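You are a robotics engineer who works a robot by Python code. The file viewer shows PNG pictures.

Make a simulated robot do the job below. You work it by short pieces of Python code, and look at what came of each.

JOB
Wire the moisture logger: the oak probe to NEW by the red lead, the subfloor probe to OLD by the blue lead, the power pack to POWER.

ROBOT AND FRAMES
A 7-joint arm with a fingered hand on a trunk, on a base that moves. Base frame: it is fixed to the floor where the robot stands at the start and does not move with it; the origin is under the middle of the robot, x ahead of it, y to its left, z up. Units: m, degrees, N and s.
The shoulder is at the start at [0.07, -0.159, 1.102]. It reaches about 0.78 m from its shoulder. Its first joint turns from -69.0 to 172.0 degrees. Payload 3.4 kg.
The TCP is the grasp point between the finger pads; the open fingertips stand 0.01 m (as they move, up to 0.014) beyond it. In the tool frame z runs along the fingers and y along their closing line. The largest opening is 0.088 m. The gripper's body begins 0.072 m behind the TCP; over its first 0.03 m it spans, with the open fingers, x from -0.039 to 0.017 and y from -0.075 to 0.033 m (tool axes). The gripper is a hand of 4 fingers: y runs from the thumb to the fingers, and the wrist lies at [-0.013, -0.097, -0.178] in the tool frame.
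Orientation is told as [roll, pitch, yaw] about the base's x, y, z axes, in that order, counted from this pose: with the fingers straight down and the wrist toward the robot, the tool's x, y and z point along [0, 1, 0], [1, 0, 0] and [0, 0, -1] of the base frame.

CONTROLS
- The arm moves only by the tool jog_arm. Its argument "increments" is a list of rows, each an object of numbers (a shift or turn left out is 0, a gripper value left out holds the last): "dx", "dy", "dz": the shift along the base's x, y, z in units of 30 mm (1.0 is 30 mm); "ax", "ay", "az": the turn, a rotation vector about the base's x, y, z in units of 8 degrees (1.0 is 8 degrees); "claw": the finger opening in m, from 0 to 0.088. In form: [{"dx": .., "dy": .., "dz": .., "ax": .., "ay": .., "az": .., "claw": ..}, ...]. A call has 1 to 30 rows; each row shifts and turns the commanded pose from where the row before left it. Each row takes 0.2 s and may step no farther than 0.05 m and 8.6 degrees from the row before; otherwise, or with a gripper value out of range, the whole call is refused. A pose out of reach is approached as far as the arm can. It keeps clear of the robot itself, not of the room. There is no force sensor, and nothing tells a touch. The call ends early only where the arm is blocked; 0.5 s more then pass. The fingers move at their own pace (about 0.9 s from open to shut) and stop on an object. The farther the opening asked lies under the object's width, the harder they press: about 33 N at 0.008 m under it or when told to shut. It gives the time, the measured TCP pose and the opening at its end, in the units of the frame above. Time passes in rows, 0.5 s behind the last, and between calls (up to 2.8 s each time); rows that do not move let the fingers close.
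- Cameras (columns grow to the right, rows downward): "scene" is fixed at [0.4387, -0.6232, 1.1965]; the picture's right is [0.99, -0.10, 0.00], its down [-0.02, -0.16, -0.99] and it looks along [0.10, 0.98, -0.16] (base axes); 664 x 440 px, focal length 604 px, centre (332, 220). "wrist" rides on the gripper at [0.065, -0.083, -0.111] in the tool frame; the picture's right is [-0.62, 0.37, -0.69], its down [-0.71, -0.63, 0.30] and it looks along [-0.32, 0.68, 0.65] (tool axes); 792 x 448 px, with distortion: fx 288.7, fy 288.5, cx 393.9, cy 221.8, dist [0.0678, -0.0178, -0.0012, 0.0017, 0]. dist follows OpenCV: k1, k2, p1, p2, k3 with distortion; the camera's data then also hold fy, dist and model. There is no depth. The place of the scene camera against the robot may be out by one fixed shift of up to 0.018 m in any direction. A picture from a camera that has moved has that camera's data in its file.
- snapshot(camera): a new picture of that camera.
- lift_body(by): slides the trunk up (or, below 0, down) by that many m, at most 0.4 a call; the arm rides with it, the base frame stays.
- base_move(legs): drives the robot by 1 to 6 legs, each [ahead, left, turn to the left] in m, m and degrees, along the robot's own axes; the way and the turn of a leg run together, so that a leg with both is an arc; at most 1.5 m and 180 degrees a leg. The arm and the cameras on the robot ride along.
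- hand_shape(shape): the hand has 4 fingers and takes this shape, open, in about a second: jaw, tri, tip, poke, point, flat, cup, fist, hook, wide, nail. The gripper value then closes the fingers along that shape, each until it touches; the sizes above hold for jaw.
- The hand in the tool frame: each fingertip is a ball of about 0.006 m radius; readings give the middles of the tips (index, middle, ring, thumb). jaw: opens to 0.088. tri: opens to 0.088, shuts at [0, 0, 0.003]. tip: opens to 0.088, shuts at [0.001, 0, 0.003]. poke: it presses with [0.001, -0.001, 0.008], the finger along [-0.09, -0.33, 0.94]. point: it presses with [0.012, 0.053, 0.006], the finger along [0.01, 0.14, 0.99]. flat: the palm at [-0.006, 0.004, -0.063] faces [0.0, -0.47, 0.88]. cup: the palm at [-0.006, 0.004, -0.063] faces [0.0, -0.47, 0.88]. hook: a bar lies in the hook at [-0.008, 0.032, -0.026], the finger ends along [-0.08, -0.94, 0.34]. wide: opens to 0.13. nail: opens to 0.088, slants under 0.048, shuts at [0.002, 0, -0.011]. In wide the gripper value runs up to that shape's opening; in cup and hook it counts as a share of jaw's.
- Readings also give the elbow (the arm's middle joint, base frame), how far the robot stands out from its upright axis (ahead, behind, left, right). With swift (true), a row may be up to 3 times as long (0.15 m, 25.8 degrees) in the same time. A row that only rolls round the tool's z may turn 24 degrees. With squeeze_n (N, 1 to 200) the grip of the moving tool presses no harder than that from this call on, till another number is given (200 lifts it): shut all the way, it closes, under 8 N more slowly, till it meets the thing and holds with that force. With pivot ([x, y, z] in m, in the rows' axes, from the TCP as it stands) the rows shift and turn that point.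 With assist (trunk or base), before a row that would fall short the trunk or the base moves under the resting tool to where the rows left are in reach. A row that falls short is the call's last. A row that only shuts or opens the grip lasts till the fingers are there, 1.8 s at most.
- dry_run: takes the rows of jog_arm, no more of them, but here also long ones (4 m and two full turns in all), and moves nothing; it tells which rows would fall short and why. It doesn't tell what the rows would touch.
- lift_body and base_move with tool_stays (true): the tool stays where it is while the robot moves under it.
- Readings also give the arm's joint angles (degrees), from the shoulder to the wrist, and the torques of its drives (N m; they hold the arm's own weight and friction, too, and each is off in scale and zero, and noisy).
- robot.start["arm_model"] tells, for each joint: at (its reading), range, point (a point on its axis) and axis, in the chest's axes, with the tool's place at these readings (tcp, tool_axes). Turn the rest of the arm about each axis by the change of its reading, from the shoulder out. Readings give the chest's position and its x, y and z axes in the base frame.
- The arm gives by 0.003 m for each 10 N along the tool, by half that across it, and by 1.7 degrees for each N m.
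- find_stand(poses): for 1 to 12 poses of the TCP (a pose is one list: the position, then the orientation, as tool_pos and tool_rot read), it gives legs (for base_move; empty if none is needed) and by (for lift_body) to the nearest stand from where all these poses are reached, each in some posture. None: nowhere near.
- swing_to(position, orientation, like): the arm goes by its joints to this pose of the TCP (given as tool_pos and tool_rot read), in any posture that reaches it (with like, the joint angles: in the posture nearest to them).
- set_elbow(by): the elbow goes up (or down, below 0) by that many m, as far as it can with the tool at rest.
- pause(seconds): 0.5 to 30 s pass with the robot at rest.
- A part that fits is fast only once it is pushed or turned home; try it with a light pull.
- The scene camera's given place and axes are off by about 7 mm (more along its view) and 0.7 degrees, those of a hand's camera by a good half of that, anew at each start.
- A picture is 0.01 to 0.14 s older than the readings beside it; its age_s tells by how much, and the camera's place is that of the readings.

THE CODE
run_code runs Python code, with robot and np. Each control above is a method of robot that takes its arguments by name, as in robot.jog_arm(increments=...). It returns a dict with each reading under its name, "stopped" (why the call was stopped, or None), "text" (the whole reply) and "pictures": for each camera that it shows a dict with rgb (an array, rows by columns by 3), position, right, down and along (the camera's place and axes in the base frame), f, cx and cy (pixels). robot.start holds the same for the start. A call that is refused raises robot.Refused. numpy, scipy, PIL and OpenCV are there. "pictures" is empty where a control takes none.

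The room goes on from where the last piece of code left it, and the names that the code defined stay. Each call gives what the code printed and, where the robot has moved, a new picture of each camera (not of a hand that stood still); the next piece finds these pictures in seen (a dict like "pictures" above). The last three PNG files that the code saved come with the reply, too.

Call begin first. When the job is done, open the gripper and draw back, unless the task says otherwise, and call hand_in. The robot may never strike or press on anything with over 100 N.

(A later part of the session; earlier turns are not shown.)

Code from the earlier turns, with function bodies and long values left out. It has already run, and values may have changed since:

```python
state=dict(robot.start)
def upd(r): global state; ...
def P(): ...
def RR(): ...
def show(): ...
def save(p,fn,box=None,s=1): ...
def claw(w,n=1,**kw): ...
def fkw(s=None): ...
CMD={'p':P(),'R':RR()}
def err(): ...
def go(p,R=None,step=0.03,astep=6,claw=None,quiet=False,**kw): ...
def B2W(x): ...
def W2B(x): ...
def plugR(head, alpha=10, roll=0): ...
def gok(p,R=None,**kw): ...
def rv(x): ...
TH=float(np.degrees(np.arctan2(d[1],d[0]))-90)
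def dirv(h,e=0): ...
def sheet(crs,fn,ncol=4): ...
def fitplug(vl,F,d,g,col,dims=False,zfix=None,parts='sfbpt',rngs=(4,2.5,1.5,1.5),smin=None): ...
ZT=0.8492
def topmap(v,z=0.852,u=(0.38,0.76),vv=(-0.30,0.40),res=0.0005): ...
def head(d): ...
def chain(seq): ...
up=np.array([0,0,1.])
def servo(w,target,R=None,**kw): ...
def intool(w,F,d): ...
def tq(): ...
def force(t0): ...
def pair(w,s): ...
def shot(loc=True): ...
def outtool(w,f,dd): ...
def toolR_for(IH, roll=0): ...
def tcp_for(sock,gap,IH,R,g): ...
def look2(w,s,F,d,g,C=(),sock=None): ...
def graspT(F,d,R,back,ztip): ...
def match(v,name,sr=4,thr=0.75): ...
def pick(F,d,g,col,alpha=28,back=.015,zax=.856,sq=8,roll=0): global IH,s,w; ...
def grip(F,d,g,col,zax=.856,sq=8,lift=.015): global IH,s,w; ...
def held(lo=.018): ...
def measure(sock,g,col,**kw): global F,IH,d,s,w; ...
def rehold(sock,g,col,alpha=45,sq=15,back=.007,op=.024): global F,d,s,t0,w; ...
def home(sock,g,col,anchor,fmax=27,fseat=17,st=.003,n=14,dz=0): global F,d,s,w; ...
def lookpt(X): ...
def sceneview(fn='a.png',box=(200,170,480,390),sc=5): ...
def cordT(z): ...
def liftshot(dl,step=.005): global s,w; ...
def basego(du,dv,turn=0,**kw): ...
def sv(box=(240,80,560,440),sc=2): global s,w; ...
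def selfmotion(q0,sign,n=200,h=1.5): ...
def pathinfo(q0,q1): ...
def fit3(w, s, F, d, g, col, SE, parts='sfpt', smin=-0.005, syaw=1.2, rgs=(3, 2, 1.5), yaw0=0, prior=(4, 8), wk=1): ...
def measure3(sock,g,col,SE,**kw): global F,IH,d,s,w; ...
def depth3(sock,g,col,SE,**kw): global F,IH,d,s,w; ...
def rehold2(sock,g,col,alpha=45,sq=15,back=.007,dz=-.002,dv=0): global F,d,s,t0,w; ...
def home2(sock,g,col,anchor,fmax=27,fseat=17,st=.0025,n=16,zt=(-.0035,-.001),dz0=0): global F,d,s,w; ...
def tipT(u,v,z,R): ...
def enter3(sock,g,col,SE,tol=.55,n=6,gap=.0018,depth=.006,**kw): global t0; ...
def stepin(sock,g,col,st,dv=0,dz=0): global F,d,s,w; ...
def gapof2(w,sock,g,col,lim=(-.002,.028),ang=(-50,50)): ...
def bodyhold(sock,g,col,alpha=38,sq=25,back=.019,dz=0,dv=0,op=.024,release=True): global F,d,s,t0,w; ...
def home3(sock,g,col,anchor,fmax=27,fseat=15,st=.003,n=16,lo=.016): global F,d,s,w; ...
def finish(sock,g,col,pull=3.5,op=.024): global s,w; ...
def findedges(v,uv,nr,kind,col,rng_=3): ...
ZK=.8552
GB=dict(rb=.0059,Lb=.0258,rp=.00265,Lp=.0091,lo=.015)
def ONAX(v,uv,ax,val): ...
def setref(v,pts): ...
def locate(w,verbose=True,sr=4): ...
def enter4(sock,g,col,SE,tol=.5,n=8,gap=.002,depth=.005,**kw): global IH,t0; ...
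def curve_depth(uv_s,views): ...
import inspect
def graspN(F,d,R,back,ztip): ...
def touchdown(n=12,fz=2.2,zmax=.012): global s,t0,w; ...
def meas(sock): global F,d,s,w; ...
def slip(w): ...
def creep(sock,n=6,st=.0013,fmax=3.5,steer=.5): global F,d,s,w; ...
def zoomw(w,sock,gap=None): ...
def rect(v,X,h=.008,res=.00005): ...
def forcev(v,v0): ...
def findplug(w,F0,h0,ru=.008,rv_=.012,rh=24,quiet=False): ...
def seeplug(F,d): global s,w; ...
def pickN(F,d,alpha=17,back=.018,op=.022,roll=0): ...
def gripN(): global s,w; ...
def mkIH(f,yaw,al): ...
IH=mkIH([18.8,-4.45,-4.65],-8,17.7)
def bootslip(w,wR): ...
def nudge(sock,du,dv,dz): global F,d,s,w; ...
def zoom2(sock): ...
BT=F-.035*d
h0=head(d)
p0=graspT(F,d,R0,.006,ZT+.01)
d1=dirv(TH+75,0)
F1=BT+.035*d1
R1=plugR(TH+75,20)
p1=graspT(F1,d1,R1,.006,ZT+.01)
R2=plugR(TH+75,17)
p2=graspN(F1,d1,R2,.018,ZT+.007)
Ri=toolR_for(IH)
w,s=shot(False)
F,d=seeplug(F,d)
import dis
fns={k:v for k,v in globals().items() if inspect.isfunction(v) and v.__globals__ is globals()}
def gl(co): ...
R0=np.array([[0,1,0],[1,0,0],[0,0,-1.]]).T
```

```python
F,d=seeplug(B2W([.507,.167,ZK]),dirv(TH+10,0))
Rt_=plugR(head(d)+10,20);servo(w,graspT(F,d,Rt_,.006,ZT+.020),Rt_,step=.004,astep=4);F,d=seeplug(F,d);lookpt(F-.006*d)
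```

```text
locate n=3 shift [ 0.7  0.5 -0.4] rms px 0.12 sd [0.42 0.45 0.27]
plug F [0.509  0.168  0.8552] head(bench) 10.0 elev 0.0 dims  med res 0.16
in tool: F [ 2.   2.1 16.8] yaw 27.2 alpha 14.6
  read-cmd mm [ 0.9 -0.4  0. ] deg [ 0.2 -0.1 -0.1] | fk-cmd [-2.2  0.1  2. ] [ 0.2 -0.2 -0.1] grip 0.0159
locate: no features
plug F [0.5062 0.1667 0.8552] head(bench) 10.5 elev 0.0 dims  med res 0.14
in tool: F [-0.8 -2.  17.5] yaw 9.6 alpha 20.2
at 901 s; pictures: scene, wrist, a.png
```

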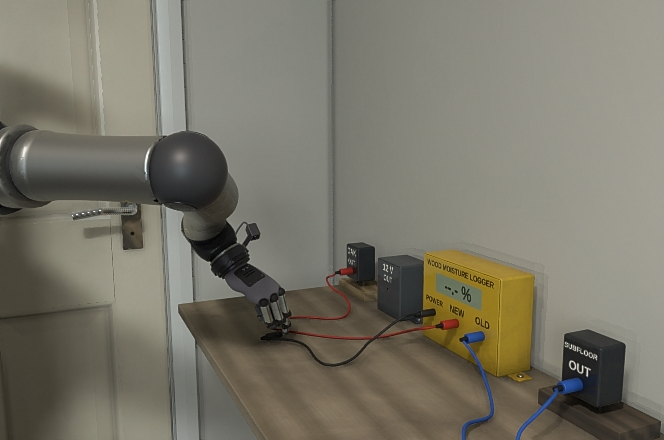

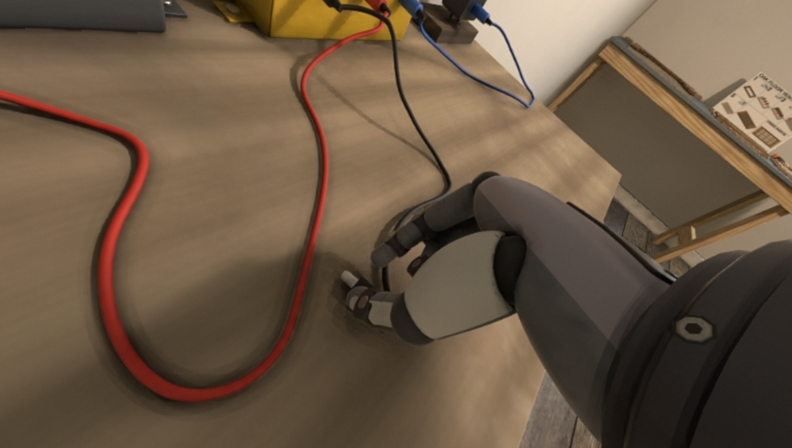

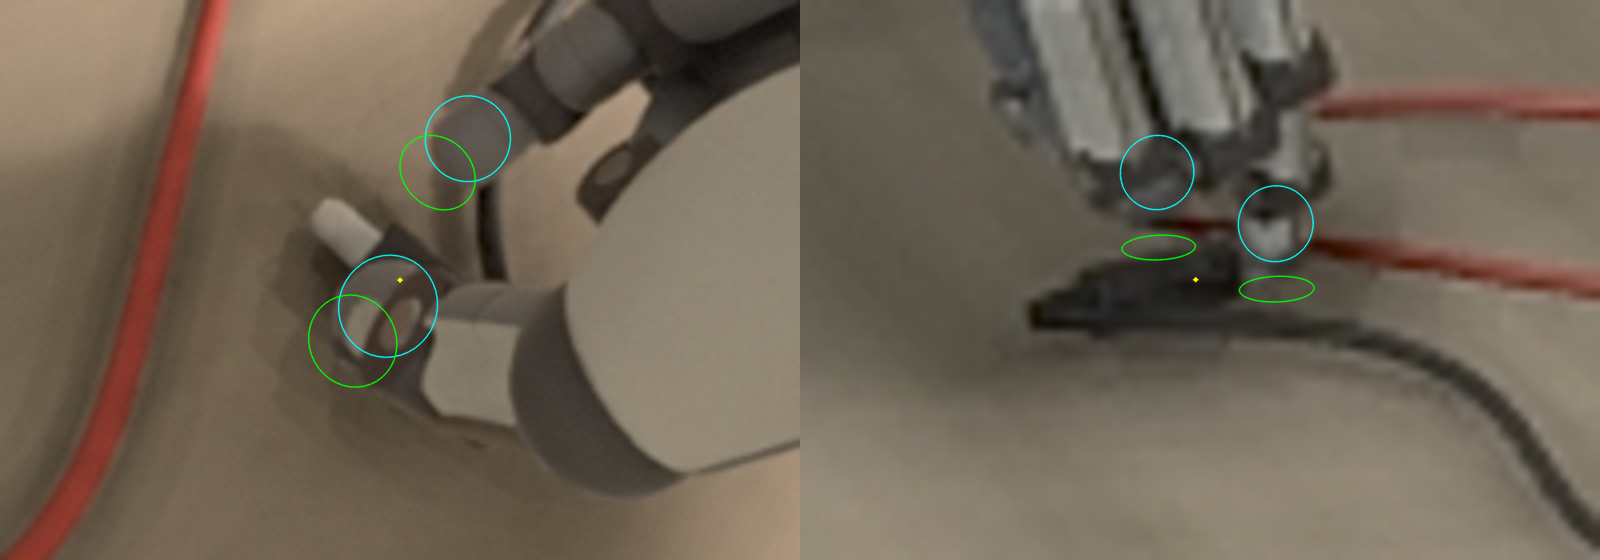

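```python
nL=np.cross(up,d);servo(w,graspT(F,d,Rt_,.006,ZT+.015)+.001*nL,Rt_,step=.003);t0=tq()
for i in range(8):
    go(CMD['p']-.001*up,quiet=True);f=force(t0);z=((P()+fkw()[0])/2+RR()@[0,0,.003])[2]-ZT;print(round(z*1e3,1),W2B(f).round(1))
    if f[2]>2 or z<.0085: break
F,d=seeplug(F,d);im0=pair(w,s)
claw(0.0,squeeze_n=4);w,s=shot(False);print(state['grip_width'],state['fingertips']);sheet([im0,pair(w,s)],'a.png',1)
```

```text
read-cmd mm [-0.4  1.6 -1.5] deg [ 0.4 -0.2  0.1] | fk-cmd [-1.1  2.2  0.7] [ 0.4 -0.3  0. ] grip 0.0159
12.2 [-0.1  0.  -1. ]
11.6 [-1.2  0.4  0.9]
10.5 [-0.9  0.5  1.3]
10.4 [-0.9  0.3  0.4]
9.1 [-0.6  0.2  1.9]
9.4 [-1.8  0.3  5.1]
locate: no features
plug F [0.5064 0.1675 0.8552] head(bench) 11.8 elev 0.0 dims  med res 0.37
in tool: F [5.1 1.9 8.2] yaw 8.4 alpha 20.3
0.0084 [[0.0004, 0.0097, 0.0027], [-0.0076, -0.0023, -0.0453], [-0.0206, -0.0062, -0.0516], [0.0011, -0.0102, 0.003]]
at 907 s; pictures: scene, wrist, a.png
```

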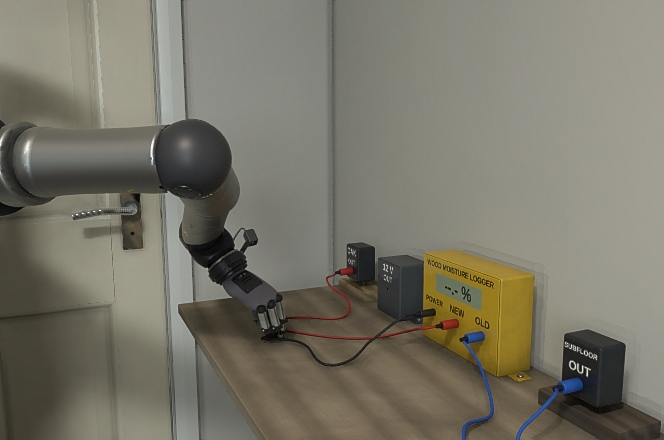

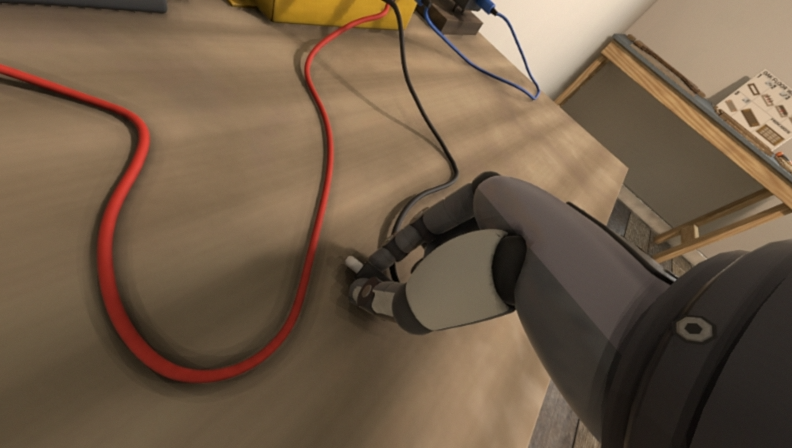

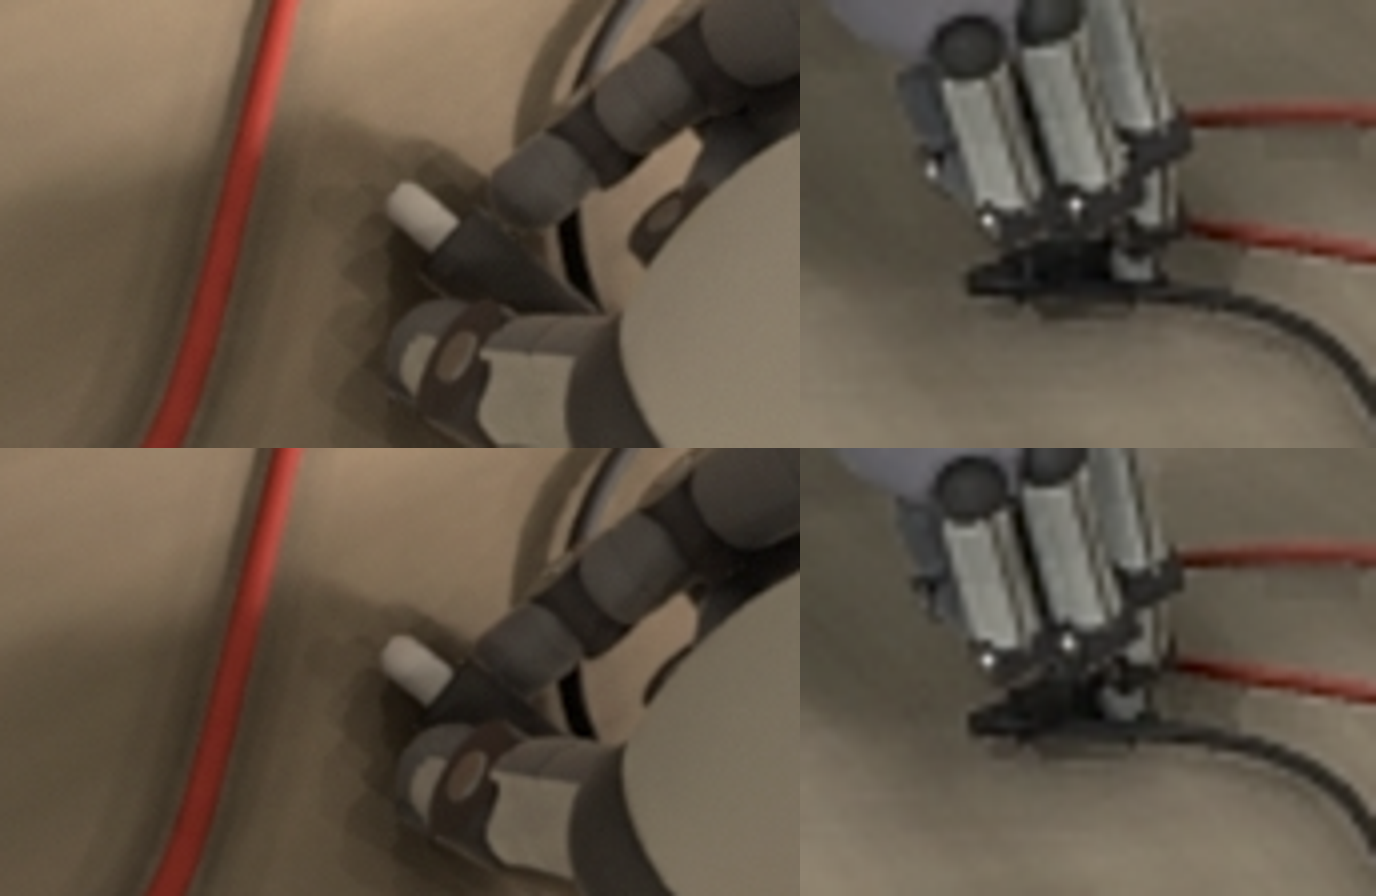

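```python
BT=F-.035*d;go(CMD['p']+.0035*up,step=.002,quiet=True);pc,Rc0=CMD['p'].copy(),CMD['R'].copy();ims=[]
for a in(18,36,54,70):
    Q=rv(up*np.radians(a));gok(BT+Q@(pc-BT),Q@Rc0,step=.004,astep=4,quiet=True);w,s=shot(False);ims.append(pair(w,s));print(a,state['grip_width'],state['elbow'])
go(CMD['p']-.001*up,quiet=True);claw(.018);go(CMD['p']+.035*up,step=.008,quiet=True)
F,d=seeplug(BT+.035*dirv(TH+80,0),dirv(TH+80,0));sheet(ims,'b.png',1);save(topmap(w,z=.855,u=(.38,.62),vv=(.04,.30),res=.0003),'a.png')
```

```text
18 0.0073 [0.292, 0.0345, 1.084]
36 0.0073 [0.26, -0.0059, 1.0621]
54 0.0073 [0.235, -0.025, 1.0624]
70 0.0073 [0.2245, -0.0384, 1.074]
locate n=11 shift [ 0.1 -0.  -0.3] rms px 0.04 sd [0.21 0.18 0.22]
plug F [0.4784 0.1997 0.8552] head(bench) 85.7 elev -0.0 dims  med res 0.14
in tool: F [-2.3  1.1 41.9] yaw 4.4 alpha 20.0
at 918 s; pictures: scene, wrist, b.png, a.png
```

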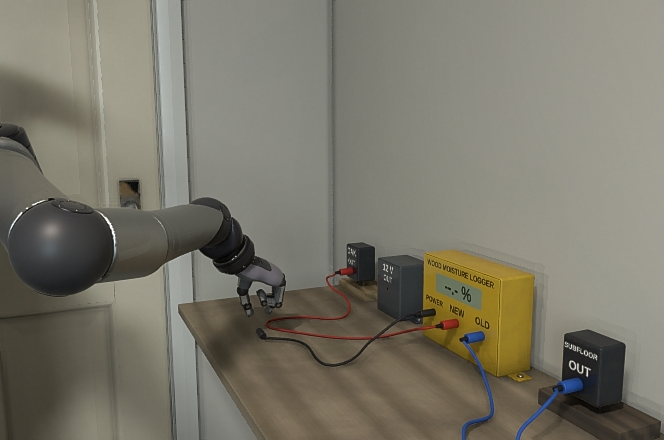

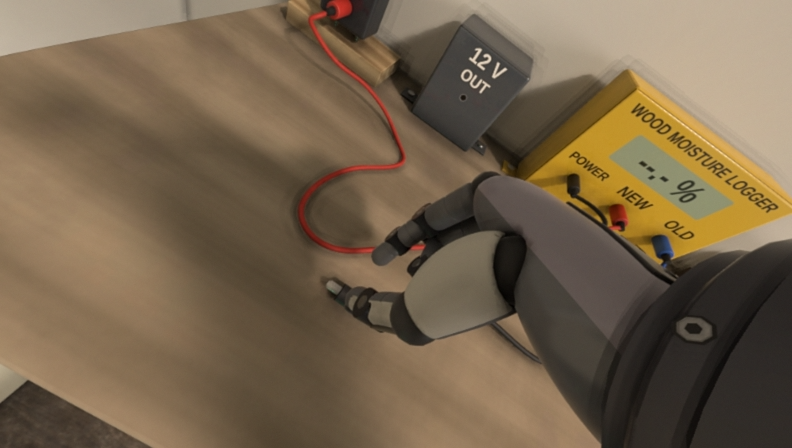

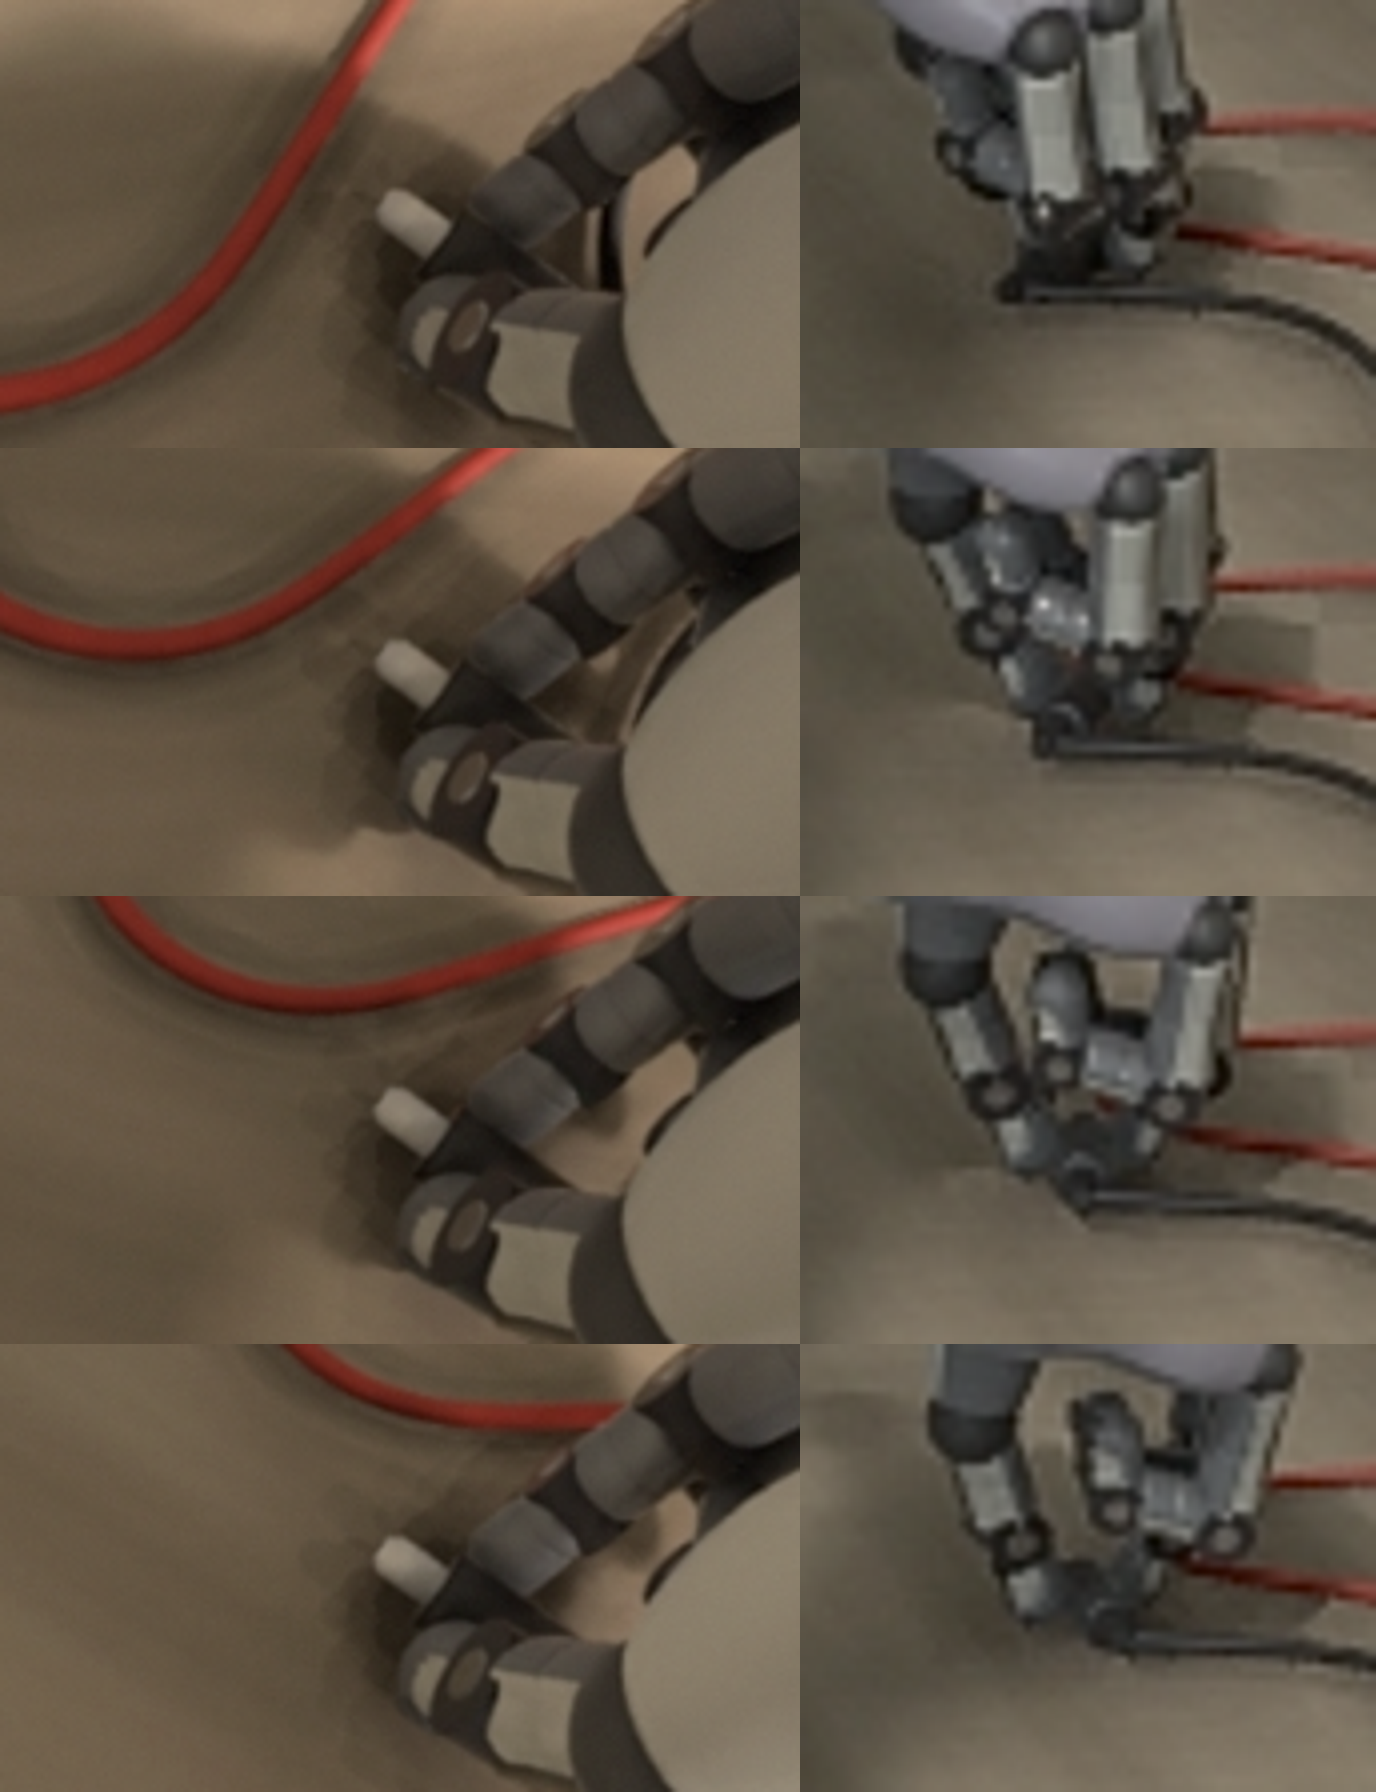

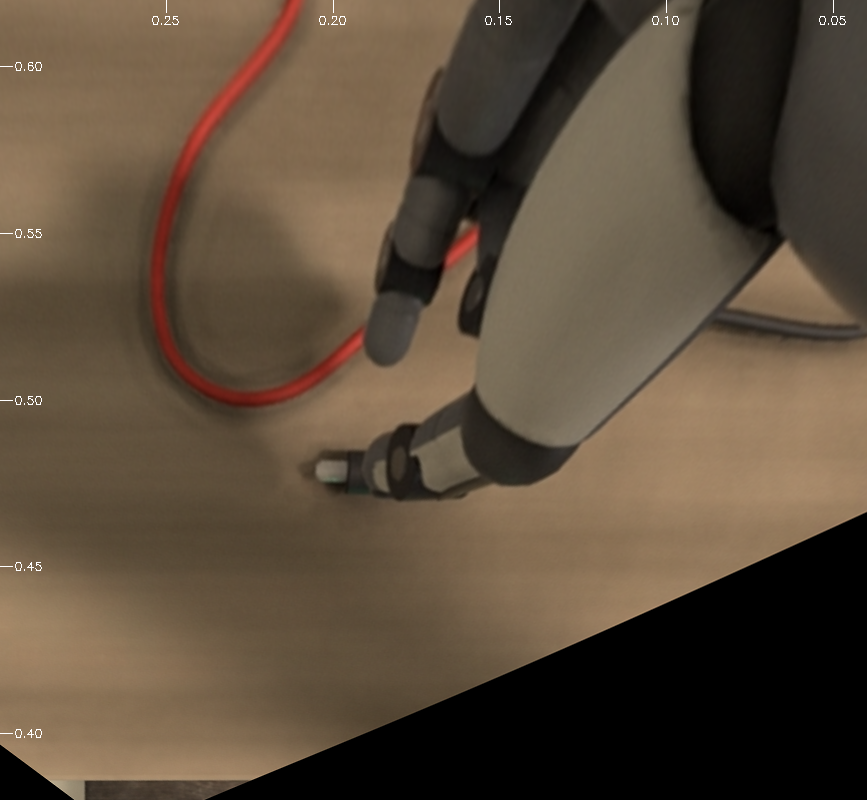

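```python
F=B2W([.4785,.1955,ZK]);d=dirv(TH+88,0)
Rg=plugR(head(d),17);gok(graspN(F,d,Rg,.022,ZT+.055),Rg,step=.008,quiet=True);upd(robot.hand_shape(shape='nail'));claw(.022)
gok(graspN(F,d,Rg,.020,ZT+.032),Rg,step=.008,quiet=True);F,d=seeplug(F,d);look2(w,s,F,d,GB)
```

```text
locate n=10 shift [-0.3  0.4 -0.4] rms px 0.06 sd [0.22 0.19 0.21]
plug F [0.4785 0.1961 0.8552] head(bench) 87.0 elev -0.0 dims  med res 0.24
in tool: F [13.6 -0.1 19. ] yaw 0.8 alpha 17.3
at 923 s; pictures: scene, wrist, a.png
```

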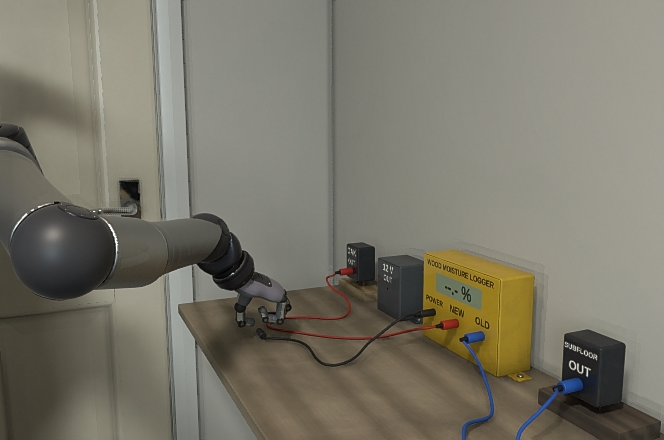

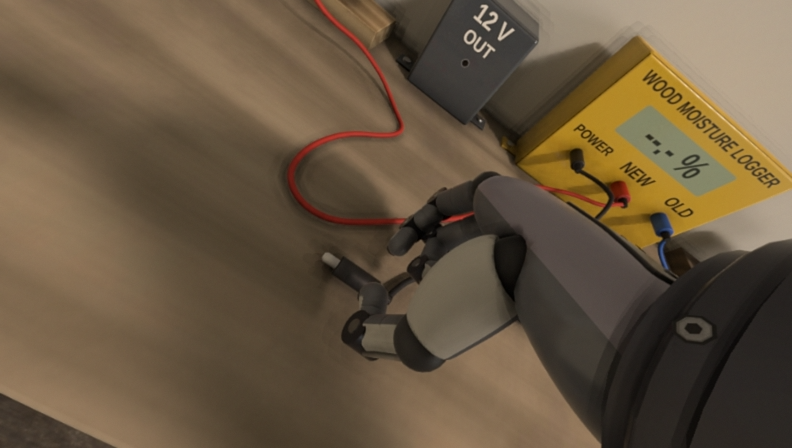

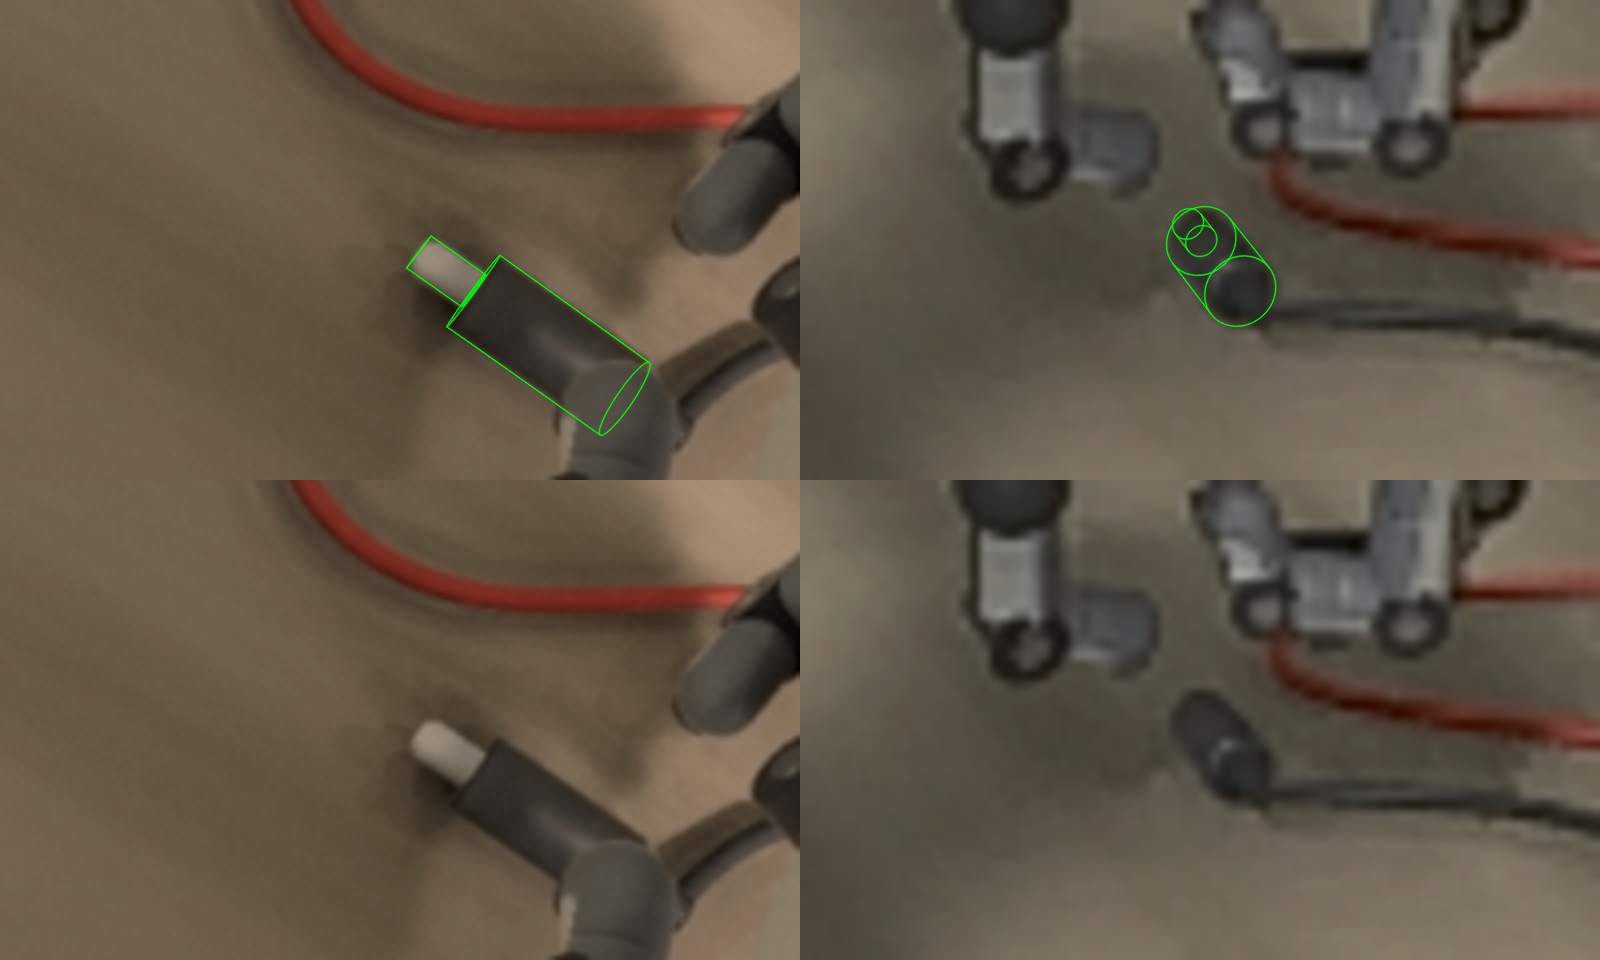

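```python
F,d=pickN(F,d);look2(w,s,F,d,GB)
```

```text
locate n=10 shift [-0.3  0.3 -0.5] rms px 0.05 sd [0.21 0.18 0.21]
plug F [0.4786 0.1961 0.8552] head(bench) 87.5 elev -0.0 dims  med res 0.24
in tool: F [13.9 -0.1 18.8] yaw 0.3 alpha 17.3
  read-cmd mm [-0.5 -0.9 -1.1] deg [0.  0.3 0.1] | fk-cmd [-0.3 -0.8  1.1] [ 0.1  0.3 -0. ] grip 0.0221
locate n=9 shift [-0.2  0.4 -0.3] rms px 0.05 sd [0.22 0.19 0.21]
plug F [0.4786 0.196  0.8552] head(bench) 86.7 elev -0.0 dims  med res 0.24
in tool: F [13.8  0.9 14.3] yaw 1.0 alpha 16.9
  read-cmd mm [-0.8 -1.6 -2. ] deg [-0.1  0.2  0. ] | fk-cmd [-0.9 -0.6 -0.4] [-0.   0.   0.1] grip 0.0221
locate n=8 shift [ 0.4  0.1 -0.3] rms px 0.05 sd [0.25 0.2  0.22]
plug F [0.4785 0.1956 0.8552] head(bench) 87.3 elev -0.0 dims  med res 0.33
in tool: F [16.5  0.2  2.2] yaw -0.6 alpha 16.8
off [-0.4038  0.2697  0.    ]
  tip z 12.6 cmd 0.8519 F [-2.  -1.1  2. ] [0.0015, 0.0173, -0.0106] [0.0024, -0.0182, -0.012]
  tip z 12.2 cmd 0.8509 F [-0.2 -0.  -0.6] [0.0015, 0.0173, -0.0106] [0.0024, -0.0182, -0.012]
  tip z 10.9 cmd 0.8499 F [-1.5 -0.7  1.1] [0.0015, 0.0173, -0.0106] [0.0024, -0.0182, -0.012]
  tip z 9.5 cmd 0.8489 F [-2.1 -1.1  2. ] [0.0015, 0.0173, -0.0106] [0.0024, -0.0182, -0.012]
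  tip z 7.8 cmd 0.8479 F [-2.  -0.8  2.6] [0.0015, 0.0173, -0.0106] [0.0024, -0.0182, -0.012]
  tip z 7.6 cmd 0.8469 F [-1.4 -0.5  3.6] [0.0015, 0.0173, -0.0106] [0.0023, -0.0171, -0.0114]
locate n=8 shift [0. 0. 0.] rms px 0.03 sd [0.24 0.19 0.21]
locate n=8 shift [0. 0. 0.] rms px 0.04 sd [0.24 0.19 0.21]
plug F [0.4786 0.1959 0.8552] head(bench) 86.9 elev -0.0 dims  med res 0.32
in tool: F [18.7 -0.6 -4.5] yaw -0.2 alpha 16.9
tips z [0.0069 0.0078] back [0.0183 0.0177]
at 929 s; pictures: scene, wrist, a.png
```

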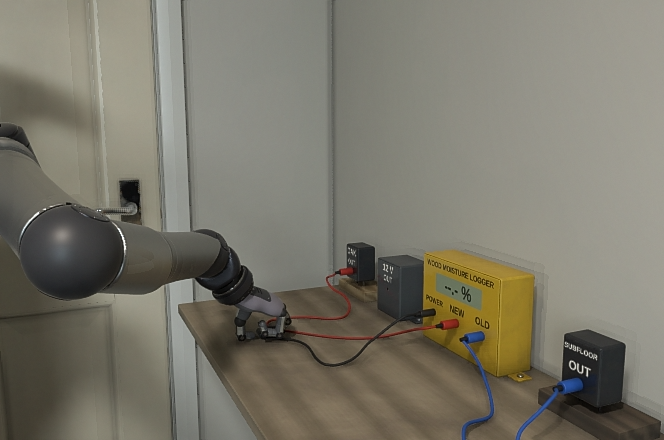

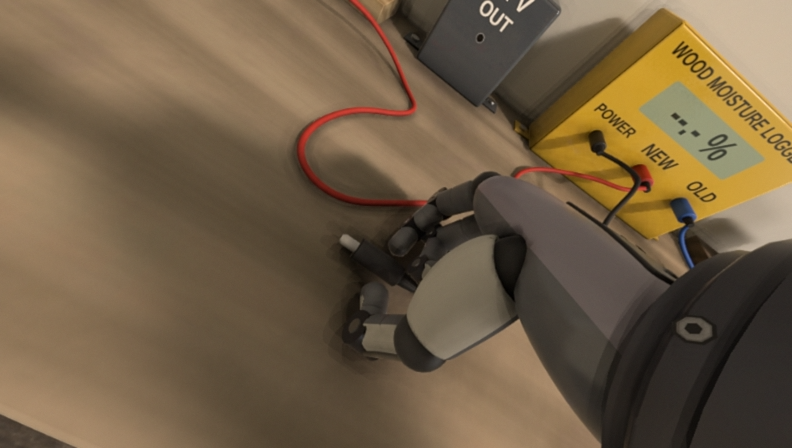

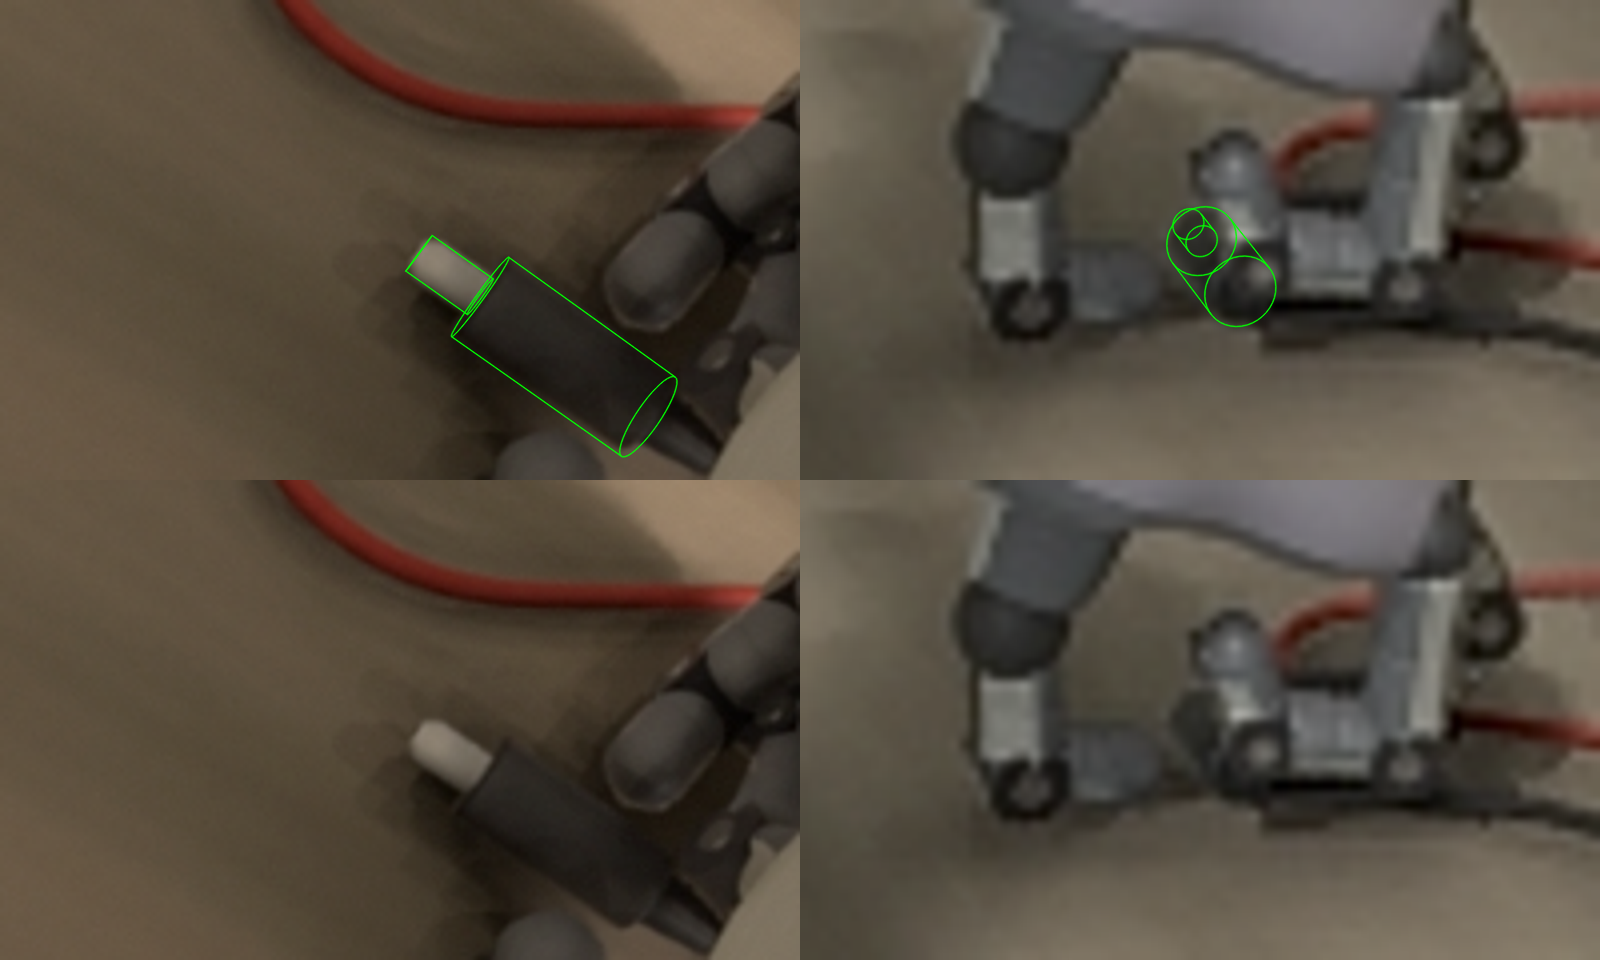

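```python
go(CMD['p']-.0005*up,quiet=True);gripN();F,d=seeplug(F,d);IH=intool(w,F,d)
go(CMD['p']+.011*up,step=.003,quiet=True);upd(robot.pause(seconds=1));print(state['grip_width'],state['fingertips'][0],state['fingertips'][3]);w,s=shot();print(slip(w));F,d=outtool(w,*IH);look2(w,s,F,d,GB)
```

```text
0.0093 [[0.0033, 0.0086, -0.0099], [-0.0067, -0.0032, -0.04], [-0.021, -0.0064, -0.0473], [0.0017, -0.0132, -0.012]] [-1.3 -0.8  2.7]
12 0.0071 [0.0068, 0.0065, -0.0108] [0.0016, -0.0111, -0.0136] [-0.9  0.6  2.7] [0.0071 0.0083]
18 0.0063 [0.0029, 0.0064, -0.0114] [0.0039, -0.0117, -0.0117] [-0.3  0.9  4.2] [0.0074 0.0079]
25 0.0056 [0.0029, 0.0075, -0.011] [0.0043, -0.0109, -0.0116] [-0.8  0.4  5. ] [0.0073 0.0082]
locate n=8 shift [ 0.2  0.3 -0. ] rms px 0.04 sd [0.24 0.2  0.21]
plug F [0.4803 0.1977 0.8552] head(bench) 80.8 elev 0.0 dims  med res 0.26
in tool: F [19.7 -0.2 -4.6] yaw 6.0 alpha 16.9
in tool: F [19.7 -0.2 -4.6] yaw 6.0 alpha 16.9
0.0051 [0.0024, 0.0072, -0.0096] [0.0039, -0.0121, -0.0122]
locate n=9 shift [ 0.2 -0.1 -0. ] rms px 0.05 sd [0.22 0.18 0.21]
[-0.9  2.2]
at 936 s; pictures: scene, wrist, b.png, a.png
```

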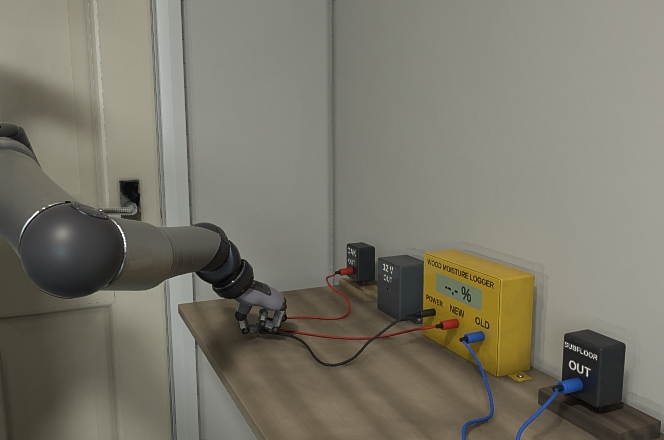

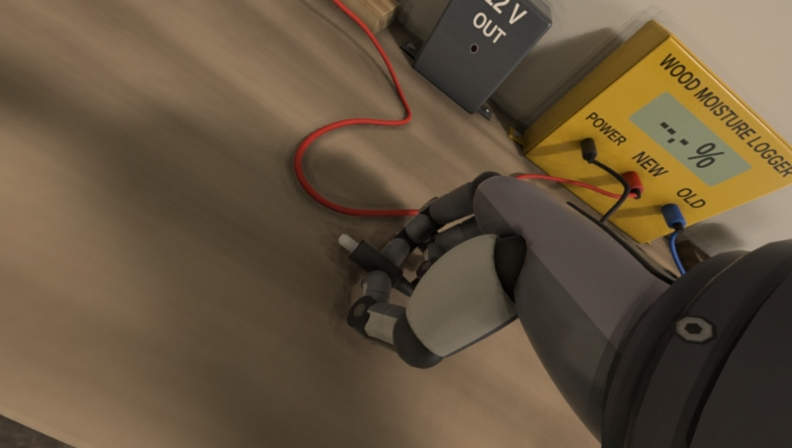

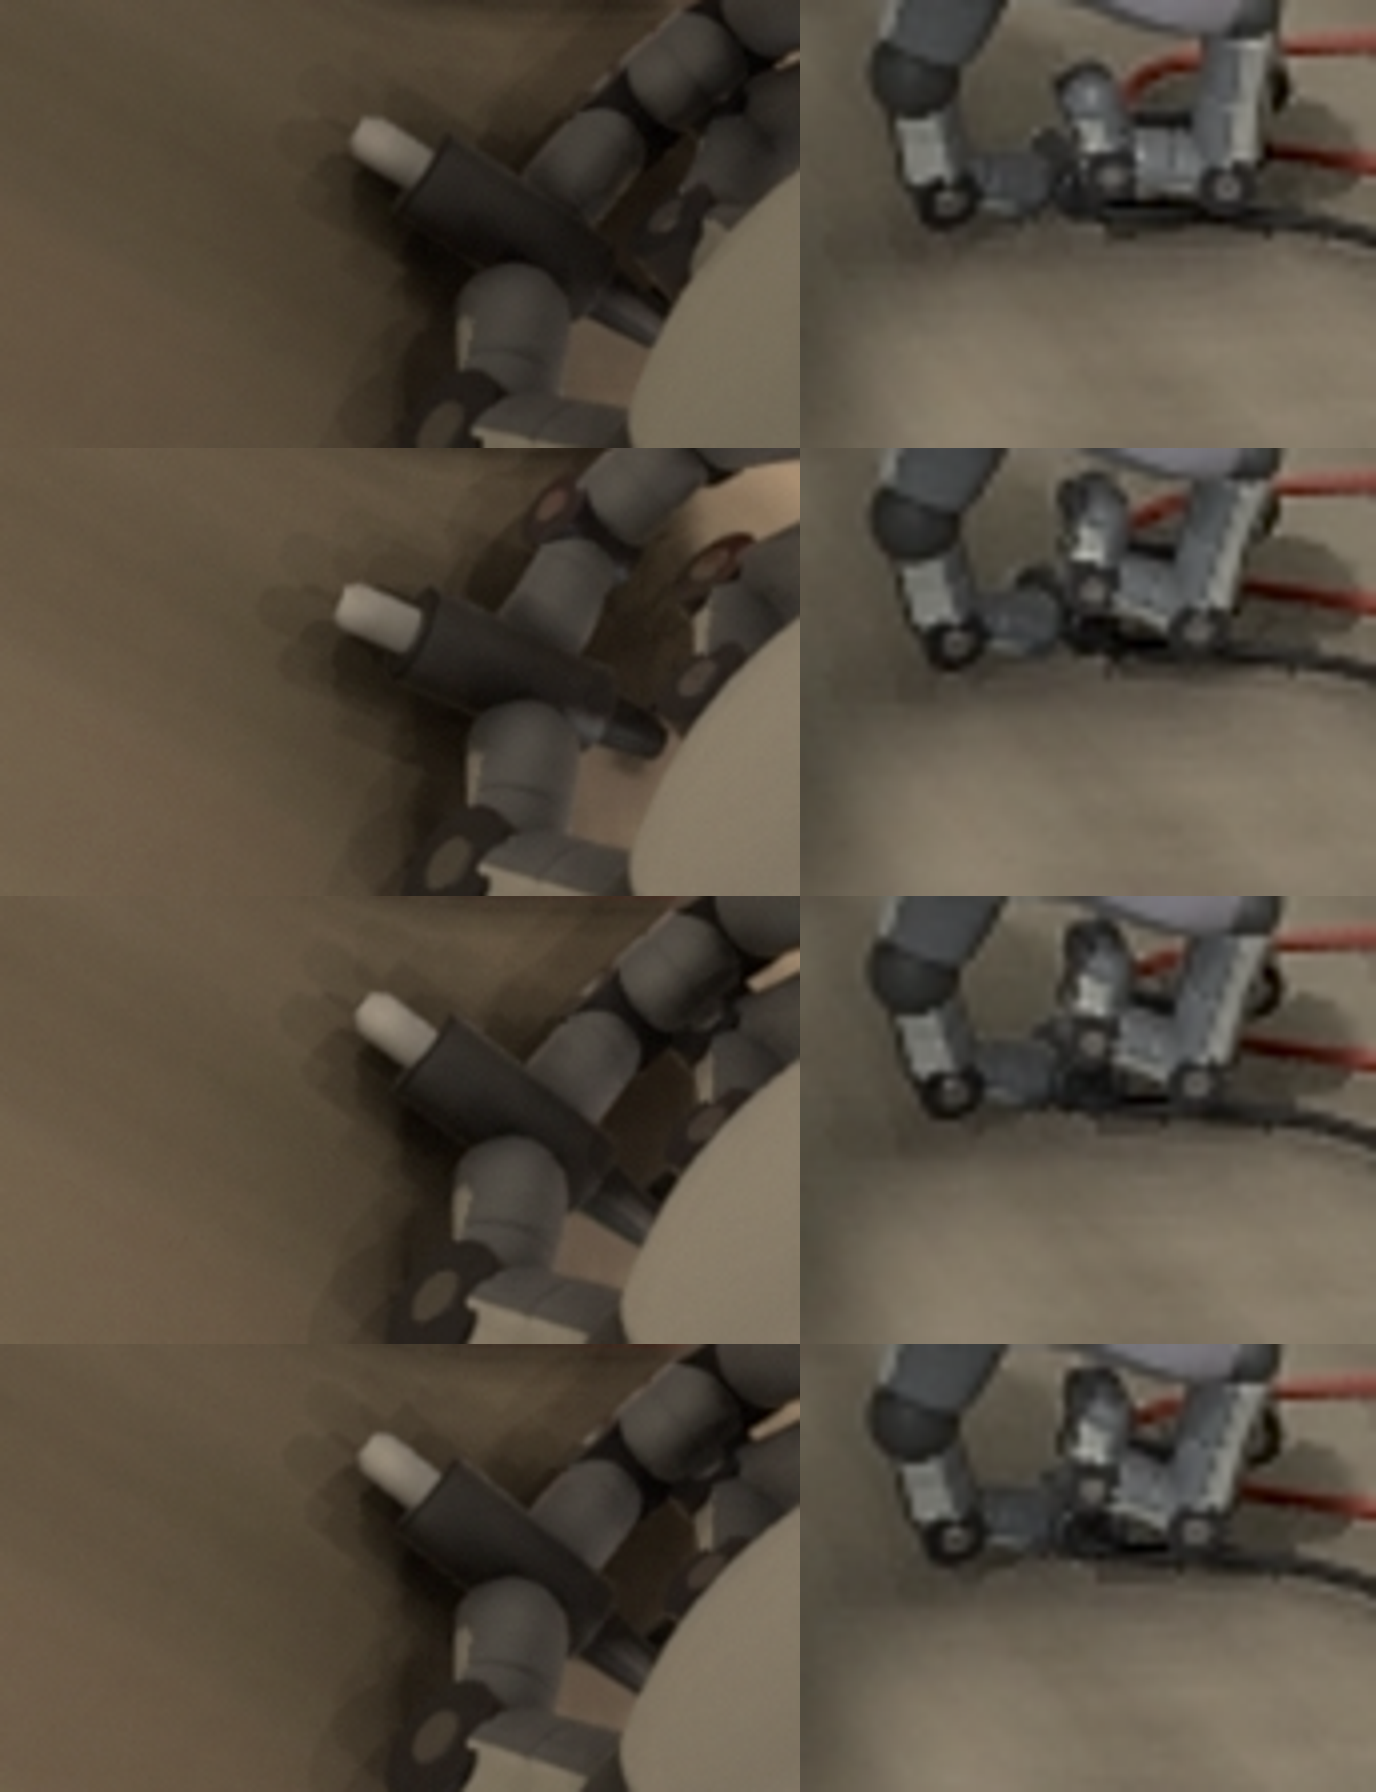

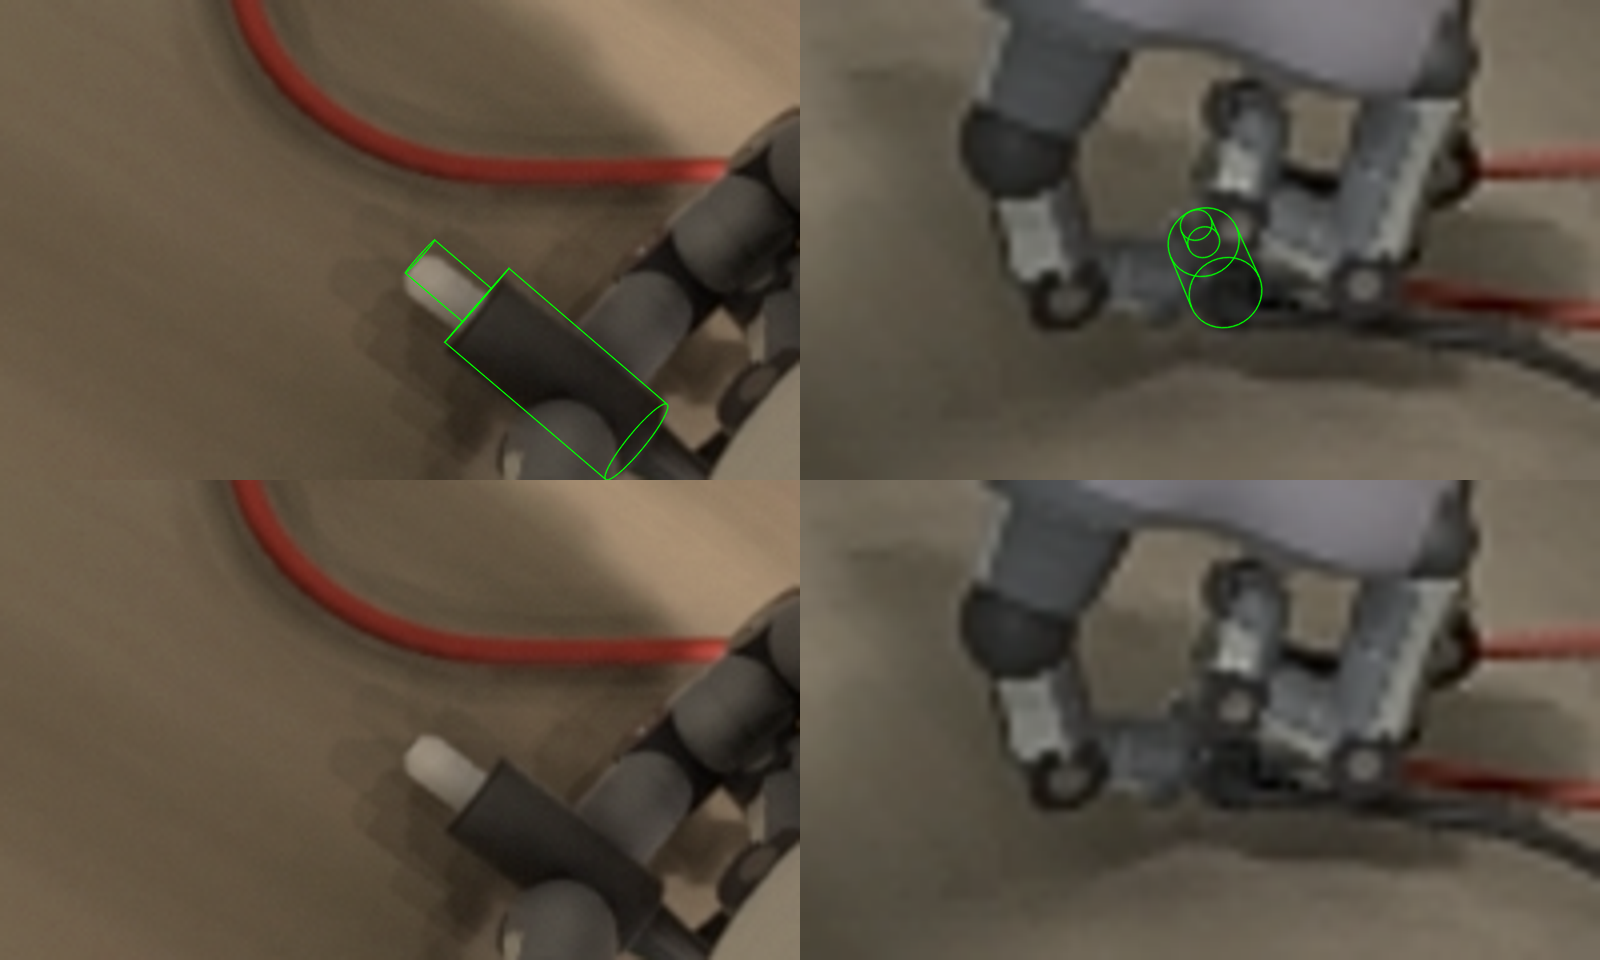

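```python
ims=[]
gok(CMD['p']+.03*up,step=.006,quiet=True)
for (u,v,z),h in [((.54,.185,.893),60),((.60,.18,.893),20),((.625,.17,.893),-18)]:
    gok(B2W([u,v,z]),plugR(TH+h,18),step=.008,astep=4,quiet=True);ims.append(sv((220,230,500,390),2.5));print(state['grip_width'],state['fingertips'][0],state['fingertips'][3],slip(w));held(.016)
w,s=shot();F,d=outtool(w,*IH);look2(w,s,F,d,GB);sheet(ims,'b.png',2)
```

```text
0.0058 [0.0024, 0.0072, -0.0096] [0.0031, -0.0117, -0.0113] [-1.1  4.3]
0.0059 [0.0024, 0.0072, -0.0096] [0.0017, -0.012, -0.0117] [-1.2  4.6]
0.0059 [0.0024, 0.0072, -0.0096] [0.0017, -0.012, -0.0117] [-1.2  4.6]
locate n=3 shift [ 0.6  0.5 -0. ] rms px 0.07 sd [0.1  0.11 0.21]
at 945 s; pictures: scene, wrist, a.png, b.png
```

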